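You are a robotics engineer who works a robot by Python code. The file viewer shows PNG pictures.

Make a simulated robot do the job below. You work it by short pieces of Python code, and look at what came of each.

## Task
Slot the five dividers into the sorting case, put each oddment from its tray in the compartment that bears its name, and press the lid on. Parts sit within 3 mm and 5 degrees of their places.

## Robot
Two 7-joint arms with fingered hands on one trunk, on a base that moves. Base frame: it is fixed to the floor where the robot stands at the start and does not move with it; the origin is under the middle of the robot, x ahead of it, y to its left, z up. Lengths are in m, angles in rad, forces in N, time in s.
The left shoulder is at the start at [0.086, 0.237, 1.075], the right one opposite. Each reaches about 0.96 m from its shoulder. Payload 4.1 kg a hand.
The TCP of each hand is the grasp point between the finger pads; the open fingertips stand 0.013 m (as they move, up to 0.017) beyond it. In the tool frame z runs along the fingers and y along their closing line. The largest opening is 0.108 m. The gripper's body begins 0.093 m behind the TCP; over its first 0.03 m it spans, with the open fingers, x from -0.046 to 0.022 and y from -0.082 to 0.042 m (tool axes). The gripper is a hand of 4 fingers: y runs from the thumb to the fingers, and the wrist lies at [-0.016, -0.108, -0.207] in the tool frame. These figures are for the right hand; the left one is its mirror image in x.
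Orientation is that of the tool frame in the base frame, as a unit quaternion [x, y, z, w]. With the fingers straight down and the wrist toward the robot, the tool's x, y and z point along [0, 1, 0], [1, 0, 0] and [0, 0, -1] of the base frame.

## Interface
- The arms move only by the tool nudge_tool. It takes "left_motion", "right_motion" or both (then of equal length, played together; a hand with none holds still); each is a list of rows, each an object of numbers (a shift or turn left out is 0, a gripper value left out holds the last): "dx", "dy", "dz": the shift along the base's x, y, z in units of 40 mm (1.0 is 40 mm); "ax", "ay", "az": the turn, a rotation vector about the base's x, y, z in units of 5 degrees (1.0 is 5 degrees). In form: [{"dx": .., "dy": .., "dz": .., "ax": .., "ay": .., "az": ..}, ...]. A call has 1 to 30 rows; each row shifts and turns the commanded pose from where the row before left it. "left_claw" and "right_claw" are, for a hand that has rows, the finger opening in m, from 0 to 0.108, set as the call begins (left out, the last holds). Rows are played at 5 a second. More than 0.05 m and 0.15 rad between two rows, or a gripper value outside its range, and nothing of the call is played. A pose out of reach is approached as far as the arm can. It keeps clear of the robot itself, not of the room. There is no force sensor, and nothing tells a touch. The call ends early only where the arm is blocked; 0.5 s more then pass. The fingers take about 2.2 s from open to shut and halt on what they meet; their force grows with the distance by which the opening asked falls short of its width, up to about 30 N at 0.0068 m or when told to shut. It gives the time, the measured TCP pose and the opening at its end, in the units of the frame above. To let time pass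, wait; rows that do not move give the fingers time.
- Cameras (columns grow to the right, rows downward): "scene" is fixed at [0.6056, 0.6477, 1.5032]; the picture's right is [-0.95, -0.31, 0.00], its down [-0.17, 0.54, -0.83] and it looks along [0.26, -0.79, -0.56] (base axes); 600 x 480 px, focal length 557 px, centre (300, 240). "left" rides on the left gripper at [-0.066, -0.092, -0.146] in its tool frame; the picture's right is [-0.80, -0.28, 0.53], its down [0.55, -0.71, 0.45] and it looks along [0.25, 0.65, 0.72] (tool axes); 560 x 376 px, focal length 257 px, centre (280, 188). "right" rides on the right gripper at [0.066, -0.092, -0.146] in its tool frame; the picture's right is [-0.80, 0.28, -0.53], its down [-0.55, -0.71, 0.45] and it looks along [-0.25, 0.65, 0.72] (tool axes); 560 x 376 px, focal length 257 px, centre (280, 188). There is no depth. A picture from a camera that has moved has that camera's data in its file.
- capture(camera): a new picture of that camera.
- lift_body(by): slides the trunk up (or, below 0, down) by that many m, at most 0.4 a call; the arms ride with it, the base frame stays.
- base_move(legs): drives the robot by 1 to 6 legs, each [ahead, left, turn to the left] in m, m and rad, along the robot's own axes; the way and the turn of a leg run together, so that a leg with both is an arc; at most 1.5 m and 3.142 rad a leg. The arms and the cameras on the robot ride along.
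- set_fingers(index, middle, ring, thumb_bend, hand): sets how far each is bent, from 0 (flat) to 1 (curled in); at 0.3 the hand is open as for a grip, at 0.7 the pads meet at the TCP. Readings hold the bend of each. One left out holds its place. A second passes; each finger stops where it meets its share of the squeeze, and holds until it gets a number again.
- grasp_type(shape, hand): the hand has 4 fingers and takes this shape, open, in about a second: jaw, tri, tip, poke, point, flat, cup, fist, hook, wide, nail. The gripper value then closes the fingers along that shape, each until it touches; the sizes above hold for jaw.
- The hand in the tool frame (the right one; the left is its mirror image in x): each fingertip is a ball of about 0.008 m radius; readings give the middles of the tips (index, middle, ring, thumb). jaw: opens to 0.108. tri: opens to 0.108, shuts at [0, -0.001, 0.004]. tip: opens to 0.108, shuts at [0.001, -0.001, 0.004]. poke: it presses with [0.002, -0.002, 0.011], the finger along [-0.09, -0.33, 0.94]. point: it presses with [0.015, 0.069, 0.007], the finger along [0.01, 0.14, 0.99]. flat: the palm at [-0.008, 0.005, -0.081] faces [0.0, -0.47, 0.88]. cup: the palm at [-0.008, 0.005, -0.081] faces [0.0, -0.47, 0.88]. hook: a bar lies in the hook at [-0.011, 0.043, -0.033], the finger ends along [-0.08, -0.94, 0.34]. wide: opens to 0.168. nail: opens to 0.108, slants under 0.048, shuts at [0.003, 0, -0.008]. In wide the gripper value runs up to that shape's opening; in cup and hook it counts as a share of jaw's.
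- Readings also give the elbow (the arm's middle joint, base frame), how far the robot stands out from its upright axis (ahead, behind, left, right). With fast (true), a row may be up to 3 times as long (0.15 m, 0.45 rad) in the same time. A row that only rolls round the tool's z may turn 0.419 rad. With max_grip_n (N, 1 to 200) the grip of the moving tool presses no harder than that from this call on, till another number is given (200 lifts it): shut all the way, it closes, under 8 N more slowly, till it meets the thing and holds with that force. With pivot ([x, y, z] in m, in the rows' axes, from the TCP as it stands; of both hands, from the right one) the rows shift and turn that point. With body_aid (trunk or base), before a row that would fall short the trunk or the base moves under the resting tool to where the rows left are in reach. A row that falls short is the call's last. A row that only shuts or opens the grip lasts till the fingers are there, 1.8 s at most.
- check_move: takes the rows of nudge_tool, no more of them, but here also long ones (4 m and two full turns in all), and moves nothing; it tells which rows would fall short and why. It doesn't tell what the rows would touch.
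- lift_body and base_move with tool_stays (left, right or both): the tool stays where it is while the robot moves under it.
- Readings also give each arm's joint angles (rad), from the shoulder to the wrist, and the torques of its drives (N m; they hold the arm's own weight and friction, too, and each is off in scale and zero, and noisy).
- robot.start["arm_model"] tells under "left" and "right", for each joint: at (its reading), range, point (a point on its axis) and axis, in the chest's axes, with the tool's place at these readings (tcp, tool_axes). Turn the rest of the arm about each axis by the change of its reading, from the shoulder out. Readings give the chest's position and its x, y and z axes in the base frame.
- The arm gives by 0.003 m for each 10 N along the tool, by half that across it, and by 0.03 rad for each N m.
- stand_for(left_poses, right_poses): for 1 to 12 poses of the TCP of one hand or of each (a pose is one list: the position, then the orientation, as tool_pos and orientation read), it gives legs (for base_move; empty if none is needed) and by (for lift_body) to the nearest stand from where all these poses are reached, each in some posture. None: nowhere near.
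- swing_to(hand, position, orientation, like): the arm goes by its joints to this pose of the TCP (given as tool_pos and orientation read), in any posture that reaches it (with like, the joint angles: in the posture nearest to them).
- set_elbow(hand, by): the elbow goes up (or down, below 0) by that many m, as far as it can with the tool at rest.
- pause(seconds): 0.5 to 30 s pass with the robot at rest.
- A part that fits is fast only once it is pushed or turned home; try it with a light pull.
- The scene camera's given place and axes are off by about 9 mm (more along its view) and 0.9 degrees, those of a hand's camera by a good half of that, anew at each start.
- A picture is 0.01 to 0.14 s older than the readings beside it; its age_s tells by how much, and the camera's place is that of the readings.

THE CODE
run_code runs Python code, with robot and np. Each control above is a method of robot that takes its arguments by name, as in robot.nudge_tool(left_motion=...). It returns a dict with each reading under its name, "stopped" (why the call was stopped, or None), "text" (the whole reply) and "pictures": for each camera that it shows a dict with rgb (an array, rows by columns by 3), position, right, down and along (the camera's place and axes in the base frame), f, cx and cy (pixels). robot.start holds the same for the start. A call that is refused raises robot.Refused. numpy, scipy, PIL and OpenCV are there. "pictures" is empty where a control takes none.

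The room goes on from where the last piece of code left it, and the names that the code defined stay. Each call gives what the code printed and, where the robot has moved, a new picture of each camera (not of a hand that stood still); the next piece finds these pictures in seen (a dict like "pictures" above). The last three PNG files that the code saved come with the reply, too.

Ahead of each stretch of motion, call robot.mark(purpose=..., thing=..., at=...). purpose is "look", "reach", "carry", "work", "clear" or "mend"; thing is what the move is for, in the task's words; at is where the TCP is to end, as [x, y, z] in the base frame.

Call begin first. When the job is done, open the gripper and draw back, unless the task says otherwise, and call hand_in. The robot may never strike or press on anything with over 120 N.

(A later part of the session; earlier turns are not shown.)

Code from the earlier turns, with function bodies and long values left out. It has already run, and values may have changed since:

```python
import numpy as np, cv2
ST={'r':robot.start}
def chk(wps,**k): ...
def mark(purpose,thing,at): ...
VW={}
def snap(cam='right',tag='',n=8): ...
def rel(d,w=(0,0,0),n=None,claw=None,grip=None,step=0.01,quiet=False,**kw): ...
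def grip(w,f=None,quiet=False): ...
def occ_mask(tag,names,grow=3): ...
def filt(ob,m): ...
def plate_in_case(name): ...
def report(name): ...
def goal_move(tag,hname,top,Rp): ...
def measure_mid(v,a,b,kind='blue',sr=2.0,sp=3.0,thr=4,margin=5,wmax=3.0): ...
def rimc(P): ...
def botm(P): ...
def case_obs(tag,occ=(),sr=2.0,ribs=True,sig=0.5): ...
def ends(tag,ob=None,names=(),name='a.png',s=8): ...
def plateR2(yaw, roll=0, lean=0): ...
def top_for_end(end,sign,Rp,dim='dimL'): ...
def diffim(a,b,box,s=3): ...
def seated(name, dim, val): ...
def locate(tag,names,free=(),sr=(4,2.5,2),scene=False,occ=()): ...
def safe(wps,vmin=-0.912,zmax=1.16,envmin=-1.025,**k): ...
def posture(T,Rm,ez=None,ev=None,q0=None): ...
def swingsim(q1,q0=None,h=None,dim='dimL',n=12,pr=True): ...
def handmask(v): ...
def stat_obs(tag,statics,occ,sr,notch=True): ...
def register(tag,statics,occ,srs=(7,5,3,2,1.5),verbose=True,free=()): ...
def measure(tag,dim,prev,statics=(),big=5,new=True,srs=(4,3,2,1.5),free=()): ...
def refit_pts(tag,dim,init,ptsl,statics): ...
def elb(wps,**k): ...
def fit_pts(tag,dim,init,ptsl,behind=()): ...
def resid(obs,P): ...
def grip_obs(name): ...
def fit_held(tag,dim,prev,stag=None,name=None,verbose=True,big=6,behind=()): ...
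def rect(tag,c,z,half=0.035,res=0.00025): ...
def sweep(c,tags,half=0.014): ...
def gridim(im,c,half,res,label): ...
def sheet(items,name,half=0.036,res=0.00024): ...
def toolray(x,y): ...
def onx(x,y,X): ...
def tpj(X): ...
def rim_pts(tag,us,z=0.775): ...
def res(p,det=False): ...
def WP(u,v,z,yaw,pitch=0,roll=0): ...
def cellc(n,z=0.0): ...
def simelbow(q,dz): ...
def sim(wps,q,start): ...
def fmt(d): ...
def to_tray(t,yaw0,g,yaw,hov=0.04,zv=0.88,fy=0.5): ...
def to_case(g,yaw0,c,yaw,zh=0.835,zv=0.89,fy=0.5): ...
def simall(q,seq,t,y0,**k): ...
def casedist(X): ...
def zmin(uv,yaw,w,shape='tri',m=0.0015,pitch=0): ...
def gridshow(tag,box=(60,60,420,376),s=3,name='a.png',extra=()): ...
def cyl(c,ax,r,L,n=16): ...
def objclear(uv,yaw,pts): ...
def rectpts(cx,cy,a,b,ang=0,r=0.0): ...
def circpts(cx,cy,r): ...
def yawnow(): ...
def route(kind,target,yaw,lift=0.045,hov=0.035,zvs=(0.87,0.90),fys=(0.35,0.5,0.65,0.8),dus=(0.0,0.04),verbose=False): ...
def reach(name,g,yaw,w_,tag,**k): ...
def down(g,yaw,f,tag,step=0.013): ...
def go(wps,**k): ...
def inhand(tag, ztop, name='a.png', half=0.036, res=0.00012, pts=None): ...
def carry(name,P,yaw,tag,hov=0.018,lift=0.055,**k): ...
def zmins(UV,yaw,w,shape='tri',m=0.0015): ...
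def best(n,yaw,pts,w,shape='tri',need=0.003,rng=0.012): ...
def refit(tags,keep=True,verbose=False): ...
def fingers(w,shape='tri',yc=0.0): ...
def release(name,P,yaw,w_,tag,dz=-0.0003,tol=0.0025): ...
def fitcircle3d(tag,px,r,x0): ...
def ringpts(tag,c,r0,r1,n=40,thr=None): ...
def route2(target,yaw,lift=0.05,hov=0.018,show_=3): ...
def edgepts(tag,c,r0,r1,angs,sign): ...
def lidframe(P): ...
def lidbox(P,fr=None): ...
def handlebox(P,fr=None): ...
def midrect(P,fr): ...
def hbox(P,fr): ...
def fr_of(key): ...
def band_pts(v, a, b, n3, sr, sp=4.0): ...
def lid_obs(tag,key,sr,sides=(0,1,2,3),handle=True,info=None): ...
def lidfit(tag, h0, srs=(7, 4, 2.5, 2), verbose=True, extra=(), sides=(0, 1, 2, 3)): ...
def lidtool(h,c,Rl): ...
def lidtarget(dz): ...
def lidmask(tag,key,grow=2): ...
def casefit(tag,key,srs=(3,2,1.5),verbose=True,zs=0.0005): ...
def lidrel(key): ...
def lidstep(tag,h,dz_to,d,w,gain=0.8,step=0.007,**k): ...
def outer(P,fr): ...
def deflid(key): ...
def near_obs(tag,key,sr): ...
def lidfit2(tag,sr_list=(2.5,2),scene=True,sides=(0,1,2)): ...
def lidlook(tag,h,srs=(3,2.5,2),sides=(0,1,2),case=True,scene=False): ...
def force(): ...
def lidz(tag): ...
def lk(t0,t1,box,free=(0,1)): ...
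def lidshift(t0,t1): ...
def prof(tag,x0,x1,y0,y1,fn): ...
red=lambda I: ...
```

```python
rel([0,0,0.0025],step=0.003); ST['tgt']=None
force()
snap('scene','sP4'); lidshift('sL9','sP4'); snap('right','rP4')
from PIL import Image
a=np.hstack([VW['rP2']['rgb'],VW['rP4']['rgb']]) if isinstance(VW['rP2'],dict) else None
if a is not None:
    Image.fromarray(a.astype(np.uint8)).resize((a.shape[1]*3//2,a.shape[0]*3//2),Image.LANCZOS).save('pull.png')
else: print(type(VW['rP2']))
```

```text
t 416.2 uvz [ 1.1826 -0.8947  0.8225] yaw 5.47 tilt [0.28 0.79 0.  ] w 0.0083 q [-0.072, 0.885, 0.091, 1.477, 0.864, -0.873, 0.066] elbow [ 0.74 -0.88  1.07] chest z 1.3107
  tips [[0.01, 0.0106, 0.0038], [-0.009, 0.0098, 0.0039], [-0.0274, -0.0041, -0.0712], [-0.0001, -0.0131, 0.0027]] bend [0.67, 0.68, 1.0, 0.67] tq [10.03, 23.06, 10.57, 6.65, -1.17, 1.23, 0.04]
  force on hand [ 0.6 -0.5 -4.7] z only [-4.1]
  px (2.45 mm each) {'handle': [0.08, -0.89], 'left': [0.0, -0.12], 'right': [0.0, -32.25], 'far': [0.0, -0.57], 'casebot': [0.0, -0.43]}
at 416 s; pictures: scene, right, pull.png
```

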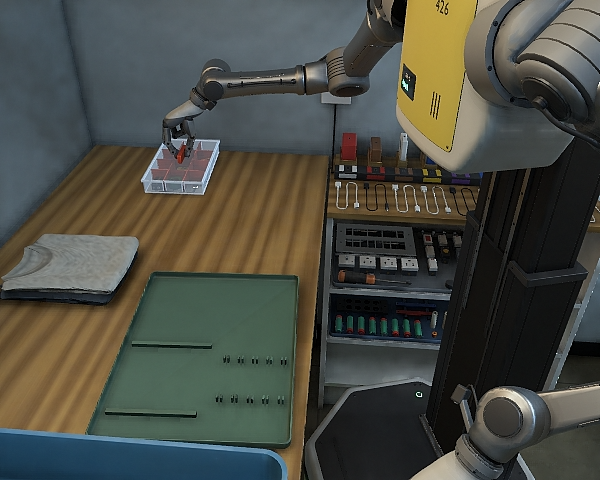

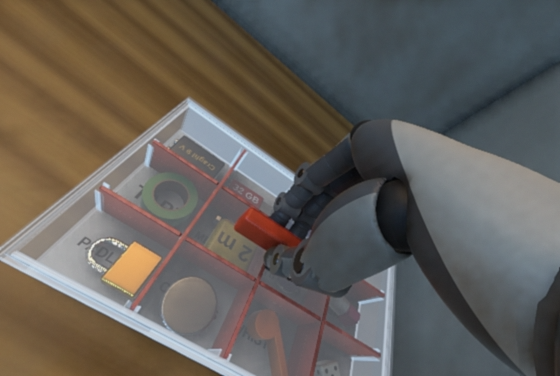

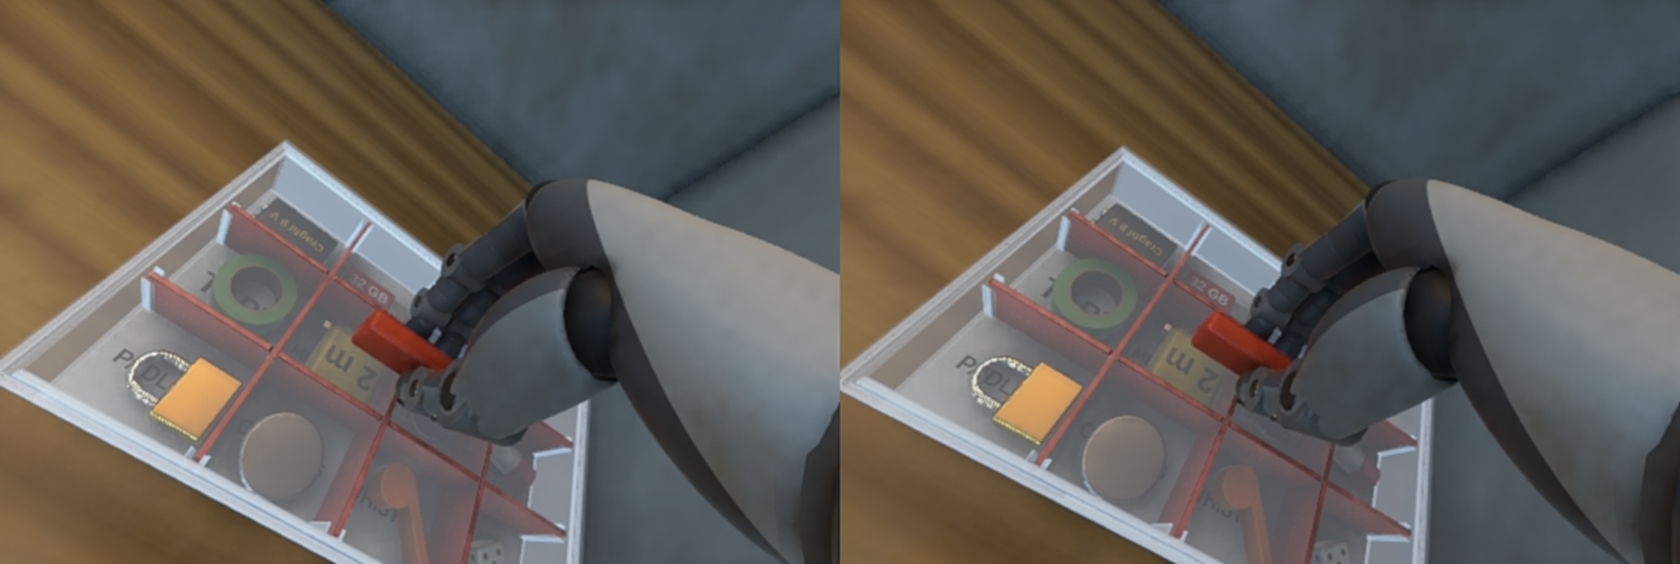

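```python
import cv2
def zc(tag,x0,y0,x1,y1,s):
    im=VW[tag]['rgb'][y0:y1,x0:x1].astype(np.uint8)
    return cv2.resize(im,None,fx=s,fy=s,interpolation=cv2.INTER_CUBIC)
A=zc('sP2',135,130,230,202,9);B=zc('sP4',135,130,230,202,9)
Image.fromarray(np.hstack([A,B])).save('c1.png')
g=lambda t:VW[t]['rgb'].astype(float).mean(2)
d=(g('sP4')-g('sP2'))[130:202,135:230]
Image.fromarray(cv2.resize(np.clip(128+2*d,0,255).astype(np.uint8),None,fx=12,fy=12,interpolation=cv2.INTER_NEAREST)).save('c2.png')
A=zc('rP2',0,80,420,376,2);B=zc('rP4',0,80,420,376,2)
ga=A.mean(2).astype(np.uint8);gb=B.mean(2).astype(np.uint8)
Image.fromarray(cv2.resize(np.dstack([ga,gb,gb]),None,fx=1.6,fy=1.6)).save('c3.png')
```

```text
at 416 s; pictures: c1.png, c2.png, c3.png
```

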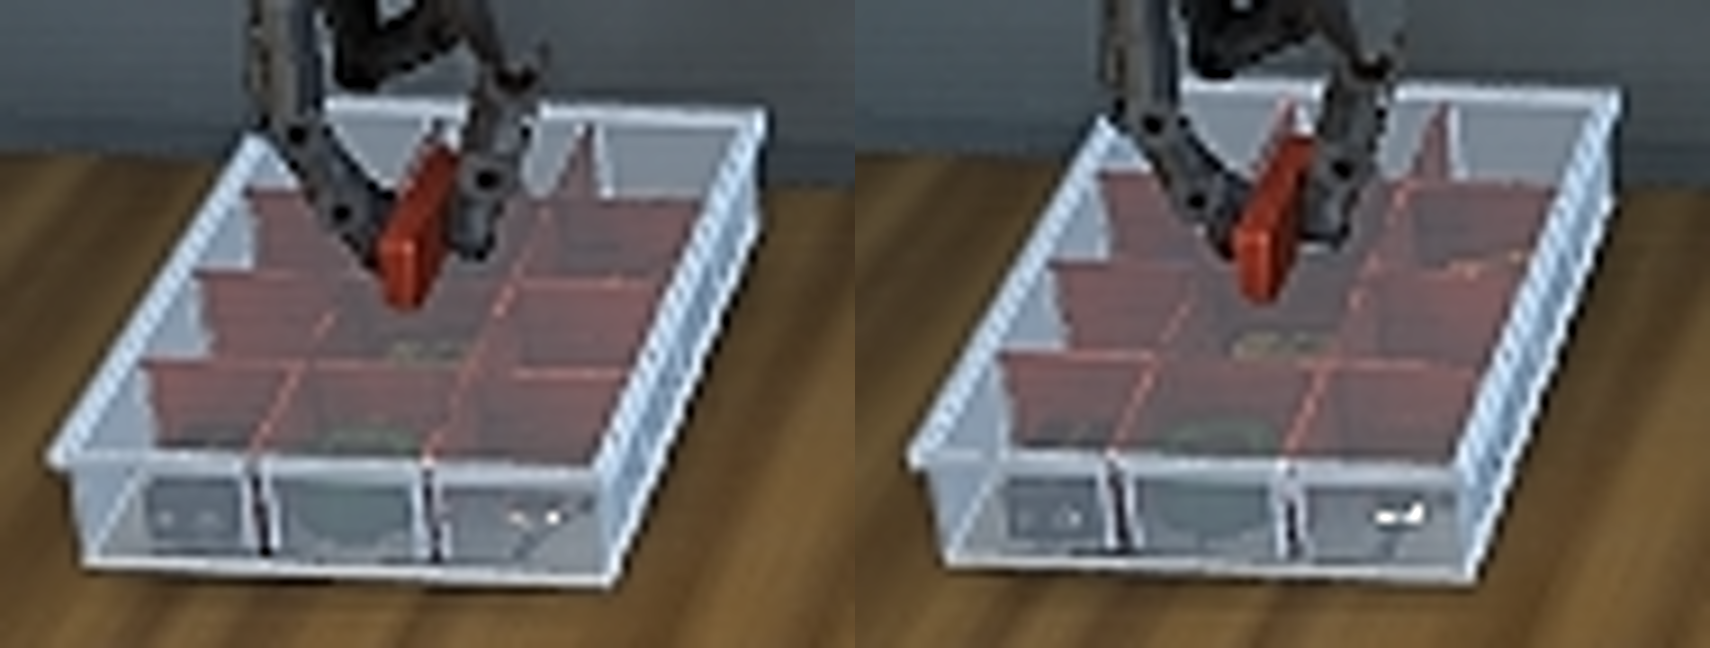

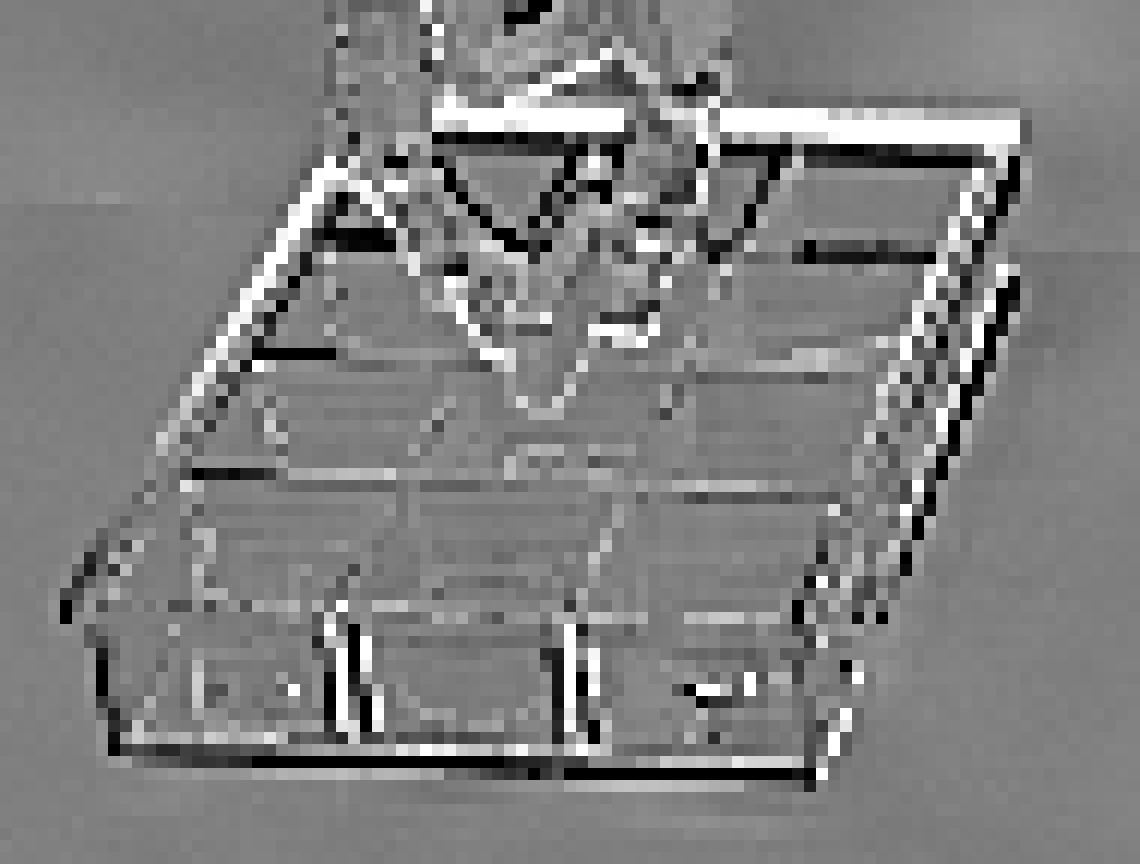

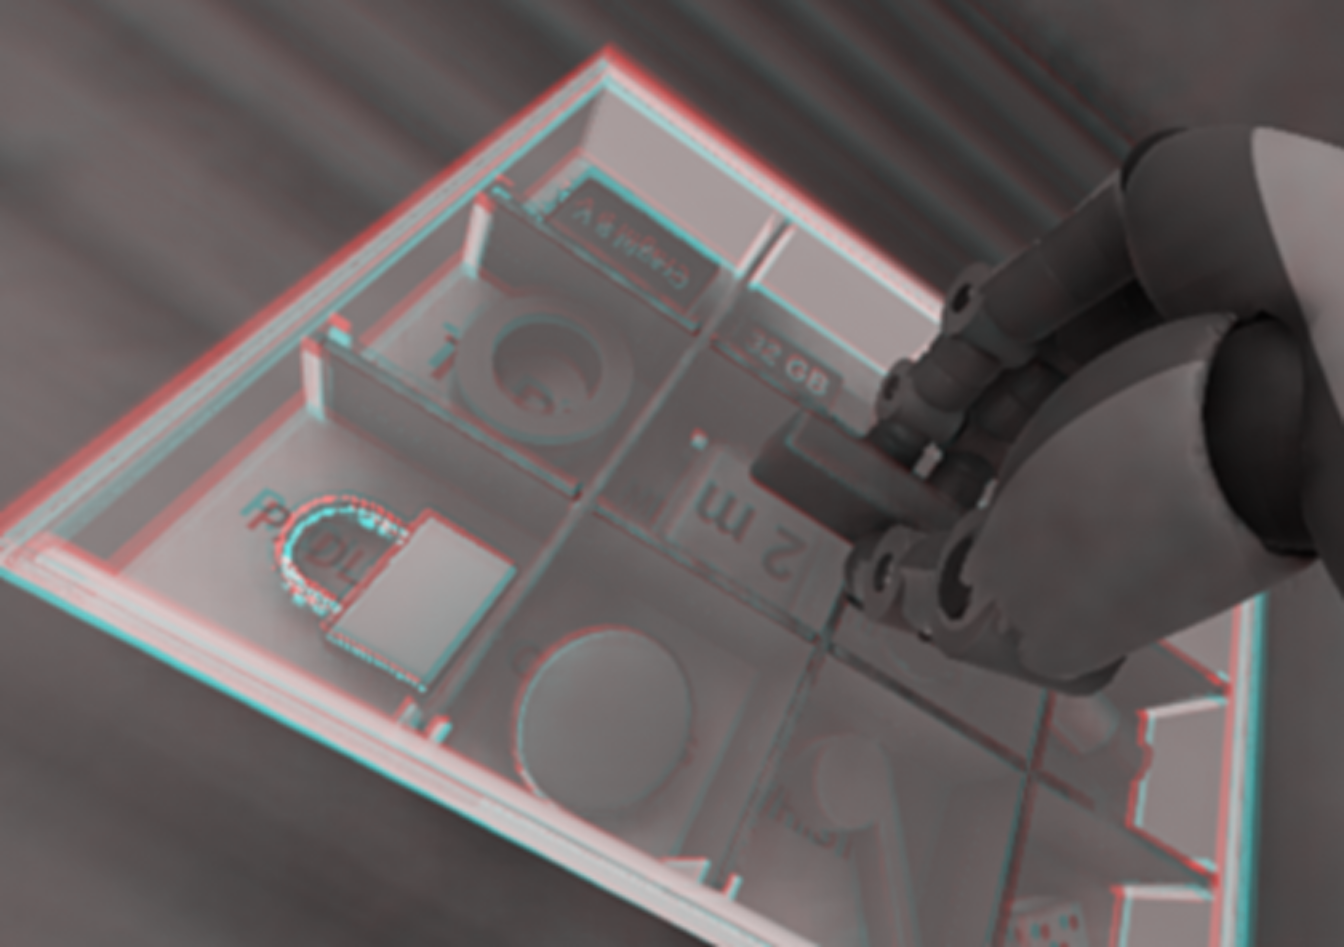

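```python
rel([0,0,-0.0075],step=0.002); ST['tgt']=None
force()
snap('scene','sP5'); lidshift('sL9','sP5'); snap('right','rP5')
A=zc('sP2',135,130,230,202,9);B=zc('sP5',135,130,230,202,9)
Image.fromarray(np.hstack([A,B])).save('c1.png')
d=(g('sP5')-g('sP2'))[130:202,135:230]
Image.fromarray(cv2.resize(np.clip(128+2*d,0,255).astype(np.uint8),None,fx=12,fy=12,interpolation=cv2.INTER_NEAREST)).save('c2.png')
```

```text
t 417.3 uvz [ 1.1828 -0.8947  0.818 ] yaw 5.47 tilt [0.19 0.85 0.  ] w 0.0082 q [-0.065, 0.88, 0.086, 1.459, 0.864, -0.862, 0.058] elbow [ 0.74 -0.88  1.06] chest z 1.3097
  tips [[0.0092, 0.0111, 0.0035], [-0.009, 0.0098, 0.0039], [-0.0274, -0.0041, -0.0712], [-0.0001, -0.0131, 0.0027]] bend [0.68, 0.68, 1.0, 0.67] tq [8.4, 19.1, 6.95, 5.16, -0.87, 0.7, 0.07]
  force on hand [-2.  -1.1  4.3] z only [2.7]
  px (2.45 mm each) {'handle': [-0.0, -0.02], 'left': [0.0, -0.07], 'right': [0.0, -0.06], 'far': [0.0, 0.0], 'casebot': [0.0, -0.08]}
at 417 s; pictures: scene, right, c1.png, c2.png
```

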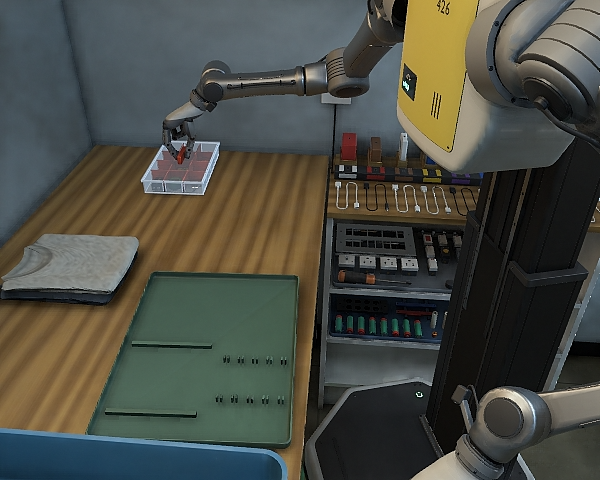

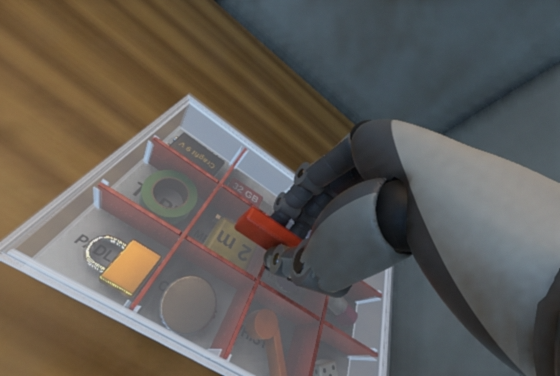

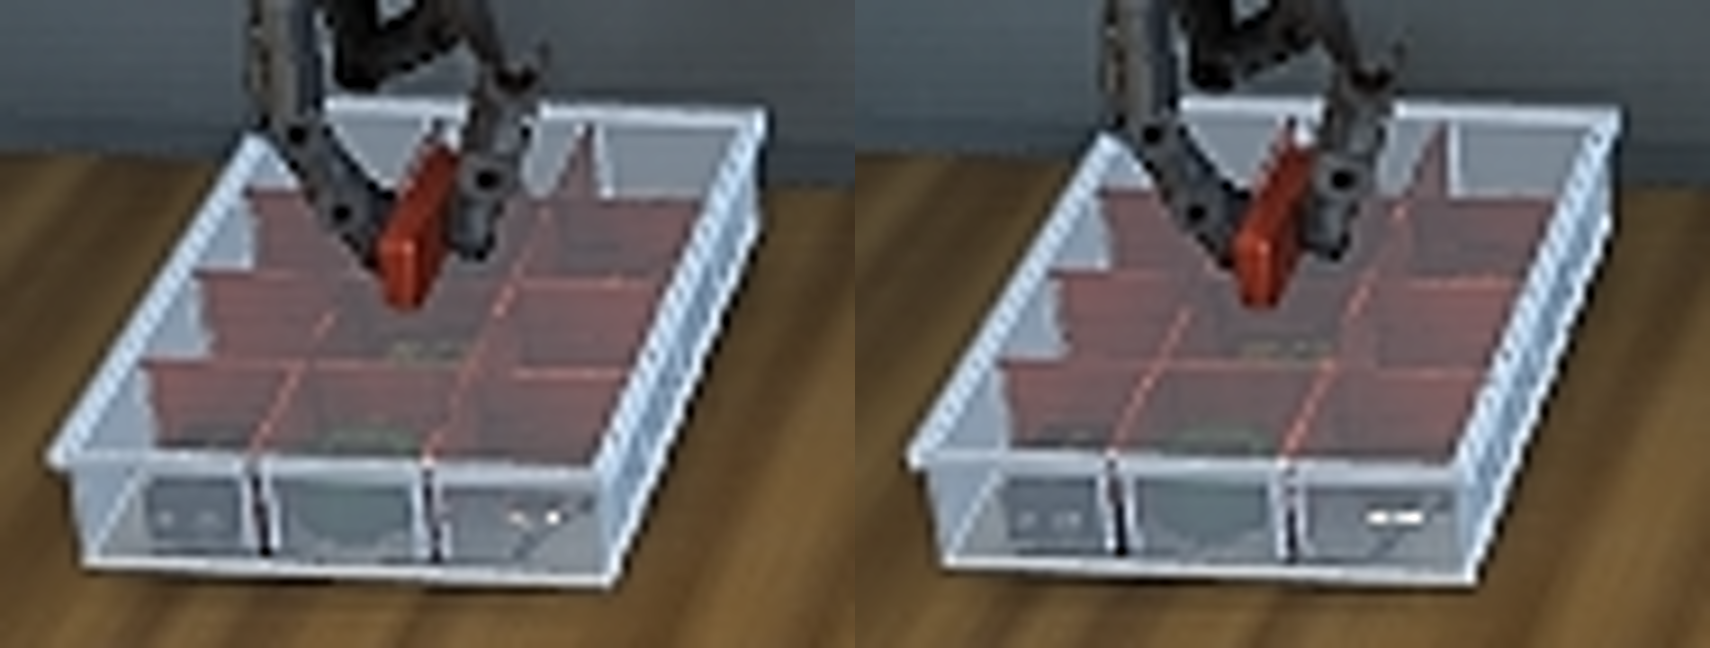

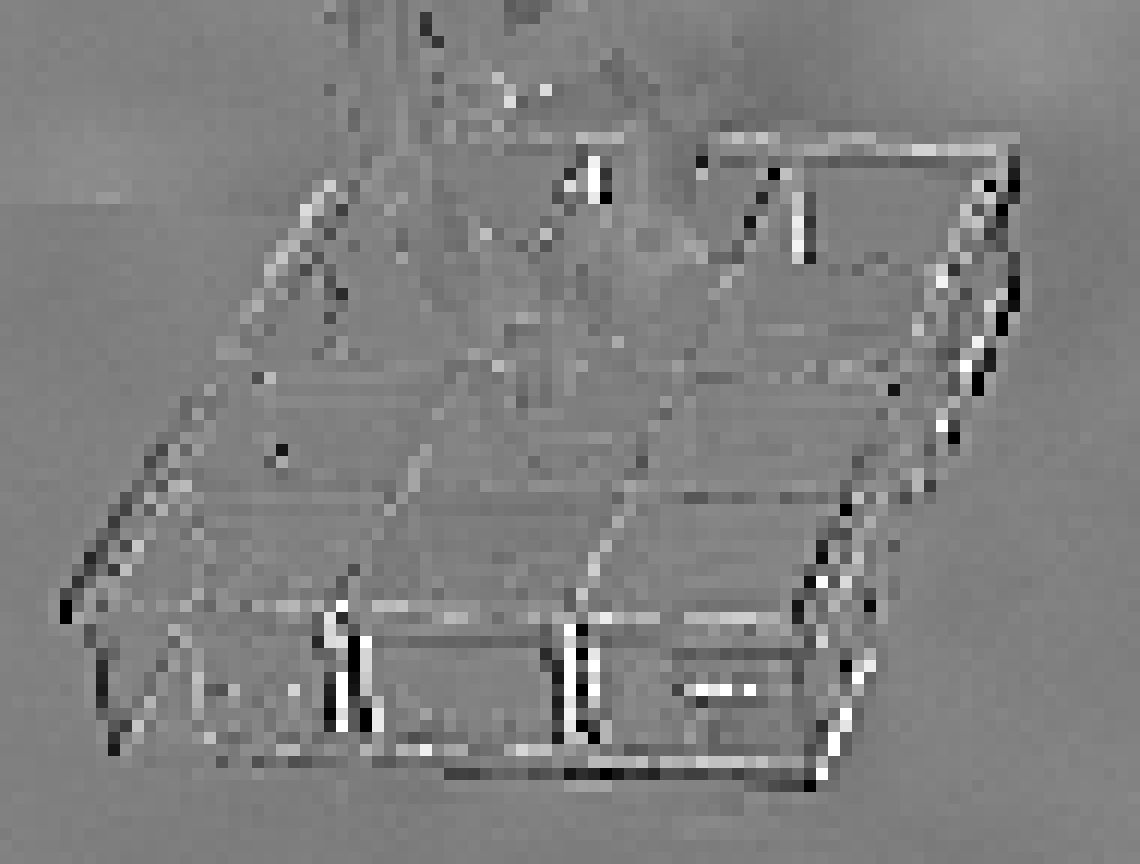

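```python
w1=[WP(1.182,-0.893,0.865,5.5)]
w2=[WP(1.165,-0.86,0.895,5.5),WP(1.12,-0.77,0.92,5.5),WP(1.06,-0.66,0.93,5.5)]
ok=safe(w1+w2); ok2=chk(w1+w2)
if ok and ok2:
    mark('clear','lid',w2[-1][0])
    grip(0.035)
    ST['tgt']=None
    r=go(w1,step=0.02)
    snap('right','rE1'); snap('scene','sE1'); lidshift('sP5','sE1')
```

```text
sim elbow vmin -0.899 zmax 1.08 zmin 1.02 env -0.995 end [ 0.68 -0.85  1.02] [-0.19  0.73 -0.08  2.32  0.35 -1.41  0.67] OK
11 every row is in reach
t 419.0 uvz [ 1.1828 -0.8927  0.8168] yaw 5.47 tilt [0.25 0.95 0.  ] w 0.037 q [-0.066, 0.878, 0.086, 1.459, 0.864, -0.862, 0.058] elbow [ 0.74 -0.88  1.07] chest z 1.3096
  tips [[0.0087, 0.0252, 0.0037], [-0.0091, 0.0262, 0.0035], [-0.0271, -0.0087, -0.0602], [-0.0024, -0.026, 0.0029]] bend [0.57, 0.56, 0.95, 0.57] tq [8.15, 20.16, 8.29, 5.3, -1.03, 0.62, 0.0]
t 420.4 uvz [ 1.1819 -0.8949  0.8651] yaw 5.14 tilt [ 0.41 -0.01 -0.  ] w 0.0355 q [-0.099, 0.932, 0.127, 1.573, 0.857, -0.944, 0.127] elbow [ 0.73 -0.89  1.09] chest z 1.3096
  tips [[0.0096, 0.0252, 0.0039], [-0.0087, 0.025, 0.0044], [-0.0267, -0.0078, -0.0595], [-0.0024, -0.026, 0.0029]] bend [0.57, 0.57, 0.95, 0.57] tq [8.11, 20.17, 8.34, 4.4, -0.99, 0.6, -0.05]
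  err mm [-0.1 -1.9  0.1] deg [-0.05  0.41 -0.36]
  px (2.45 mm each) {'handle': [-0.01, -0.01], 'left': [0.0, 0.0], 'right': [0.0, -0.0], 'far': [0.0, 0.0], 'casebot': [0.0, -0.01]}
at 420 s; pictures: scene, right
```

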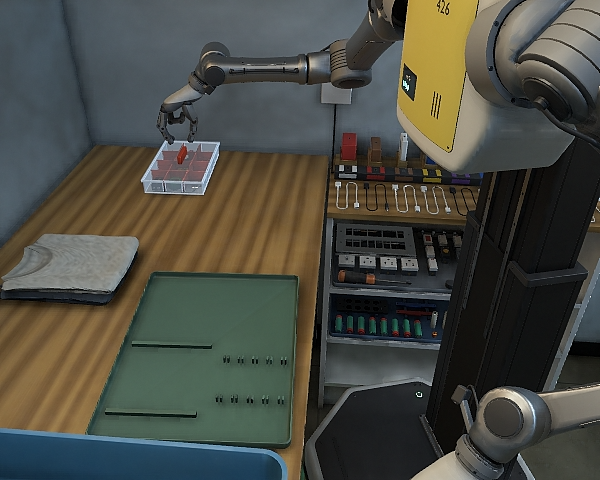

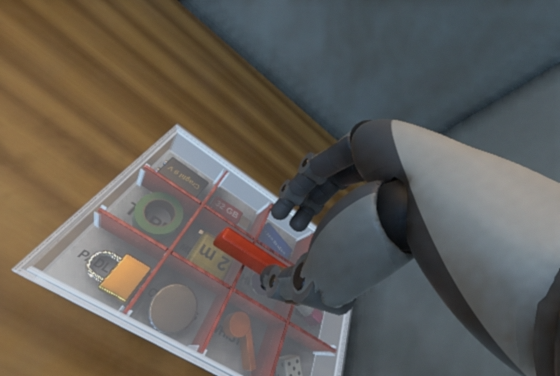

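```python
if safe(w2):
    r=go(w2,claw=0.09,step=0.035)
snap('right','rE2'); snap('scene','sE2'); lidshift('sE1','sE2')
Image.fromarray(zc('rE1',0,110,380,376,4)).save('c1.png')
Image.fromarray(zc('sE2',130,125,235,205,11)).save('c2.png')
```

```text
sim elbow vmin -0.899 zmax 1.08 zmin 1.02 env -0.983 end [ 0.68 -0.85  1.02] [-0.19  0.73 -0.08  2.32  0.35 -1.41  0.67] OK
t 423.6 uvz [ 1.0606 -0.66    0.9302] yaw 5.46 tilt [-0.25  0.04 -0.  ] w 0.0913 q [-0.195, 0.717, -0.065, 2.328, 0.342, -1.405, 0.654] elbow [ 0.68 -0.85  1.02] chest z 1.3105
  tips [[0.0096, 0.0519, 0.0044], [-0.009, 0.0524, 0.004], [-0.0267, -0.0078, -0.0595], [-0.0059, -0.0517, 0.0033]] bend [0.37, 0.37, 0.95, 0.36] tq [5.65, 12.22, 5.88, 6.36, -1.25, 0.53, -0.06]
  err mm [ 0.6 -0.   0.2] deg [ 0.06 -0.25 -0.04]
  px (2.45 mm each) {'handle': [-0.03, 0.04], 'left': [0.0, -0.0], 'right': [0.0, 0.03], 'far': [0.0, -0.01], 'casebot': [0.0, 0.02]}
at 424 s; pictures: scene, right, c1.png, c2.png
```

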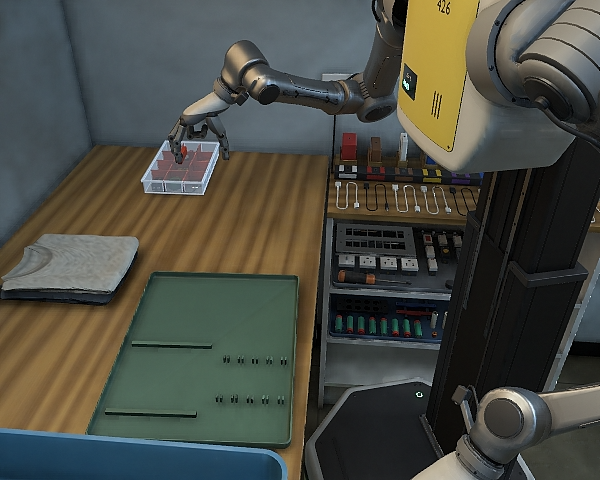

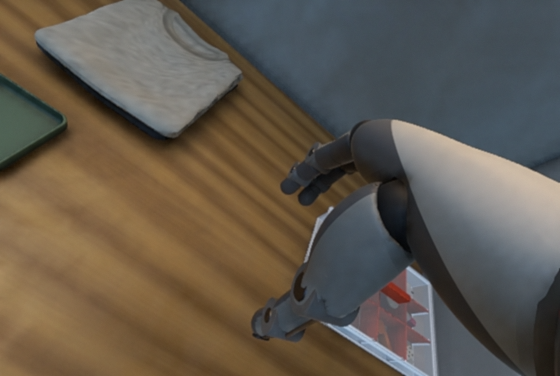

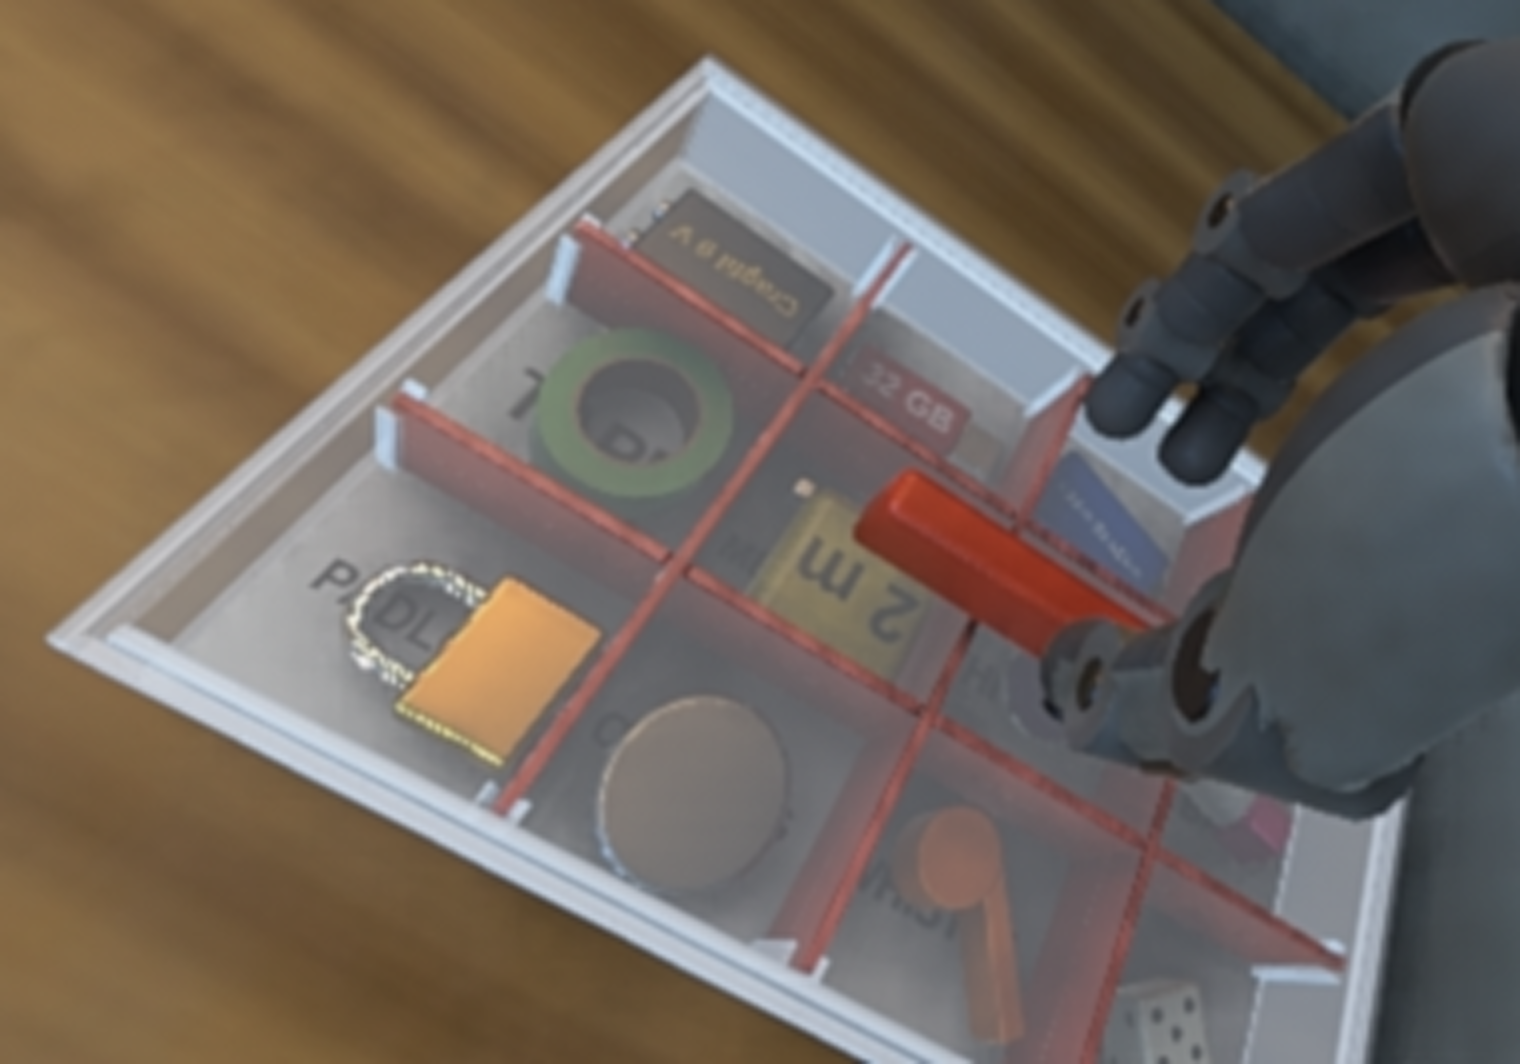

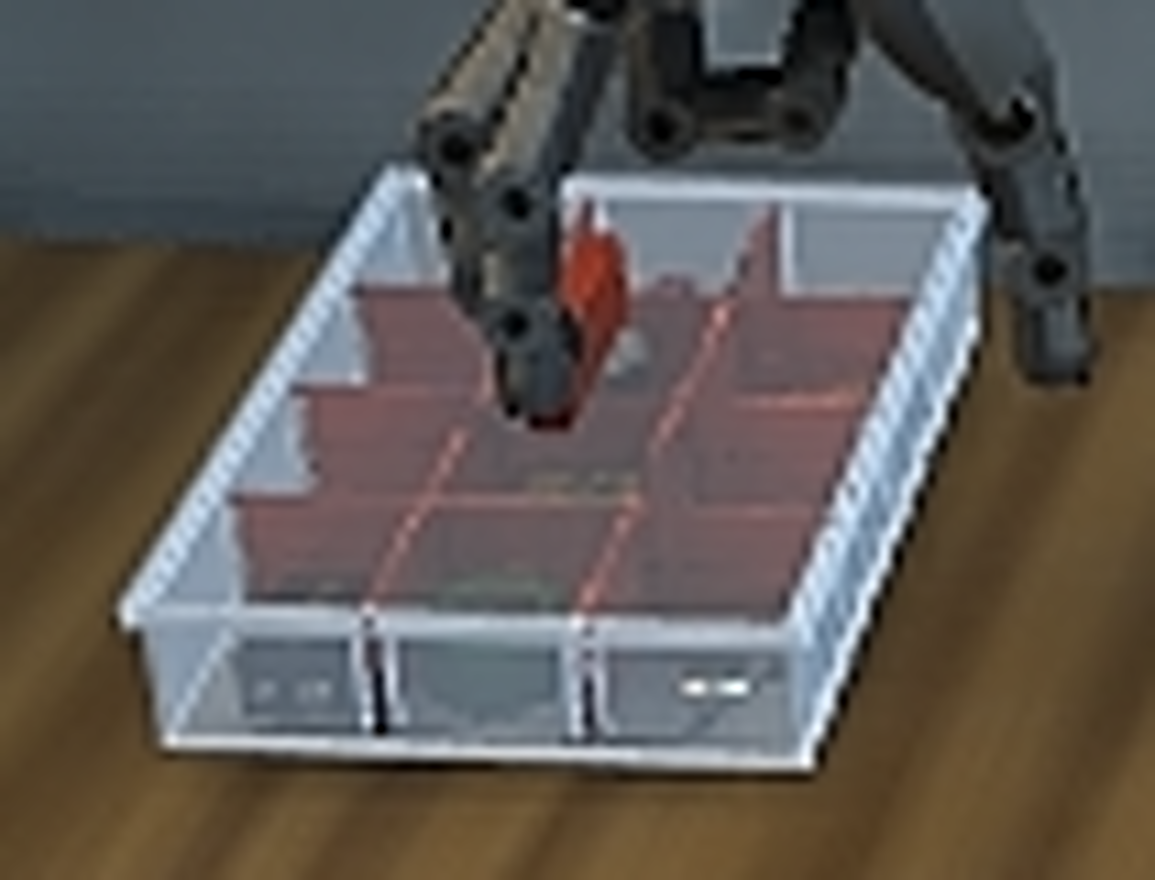

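Request:
hand_in()

```text
Handed in.
```

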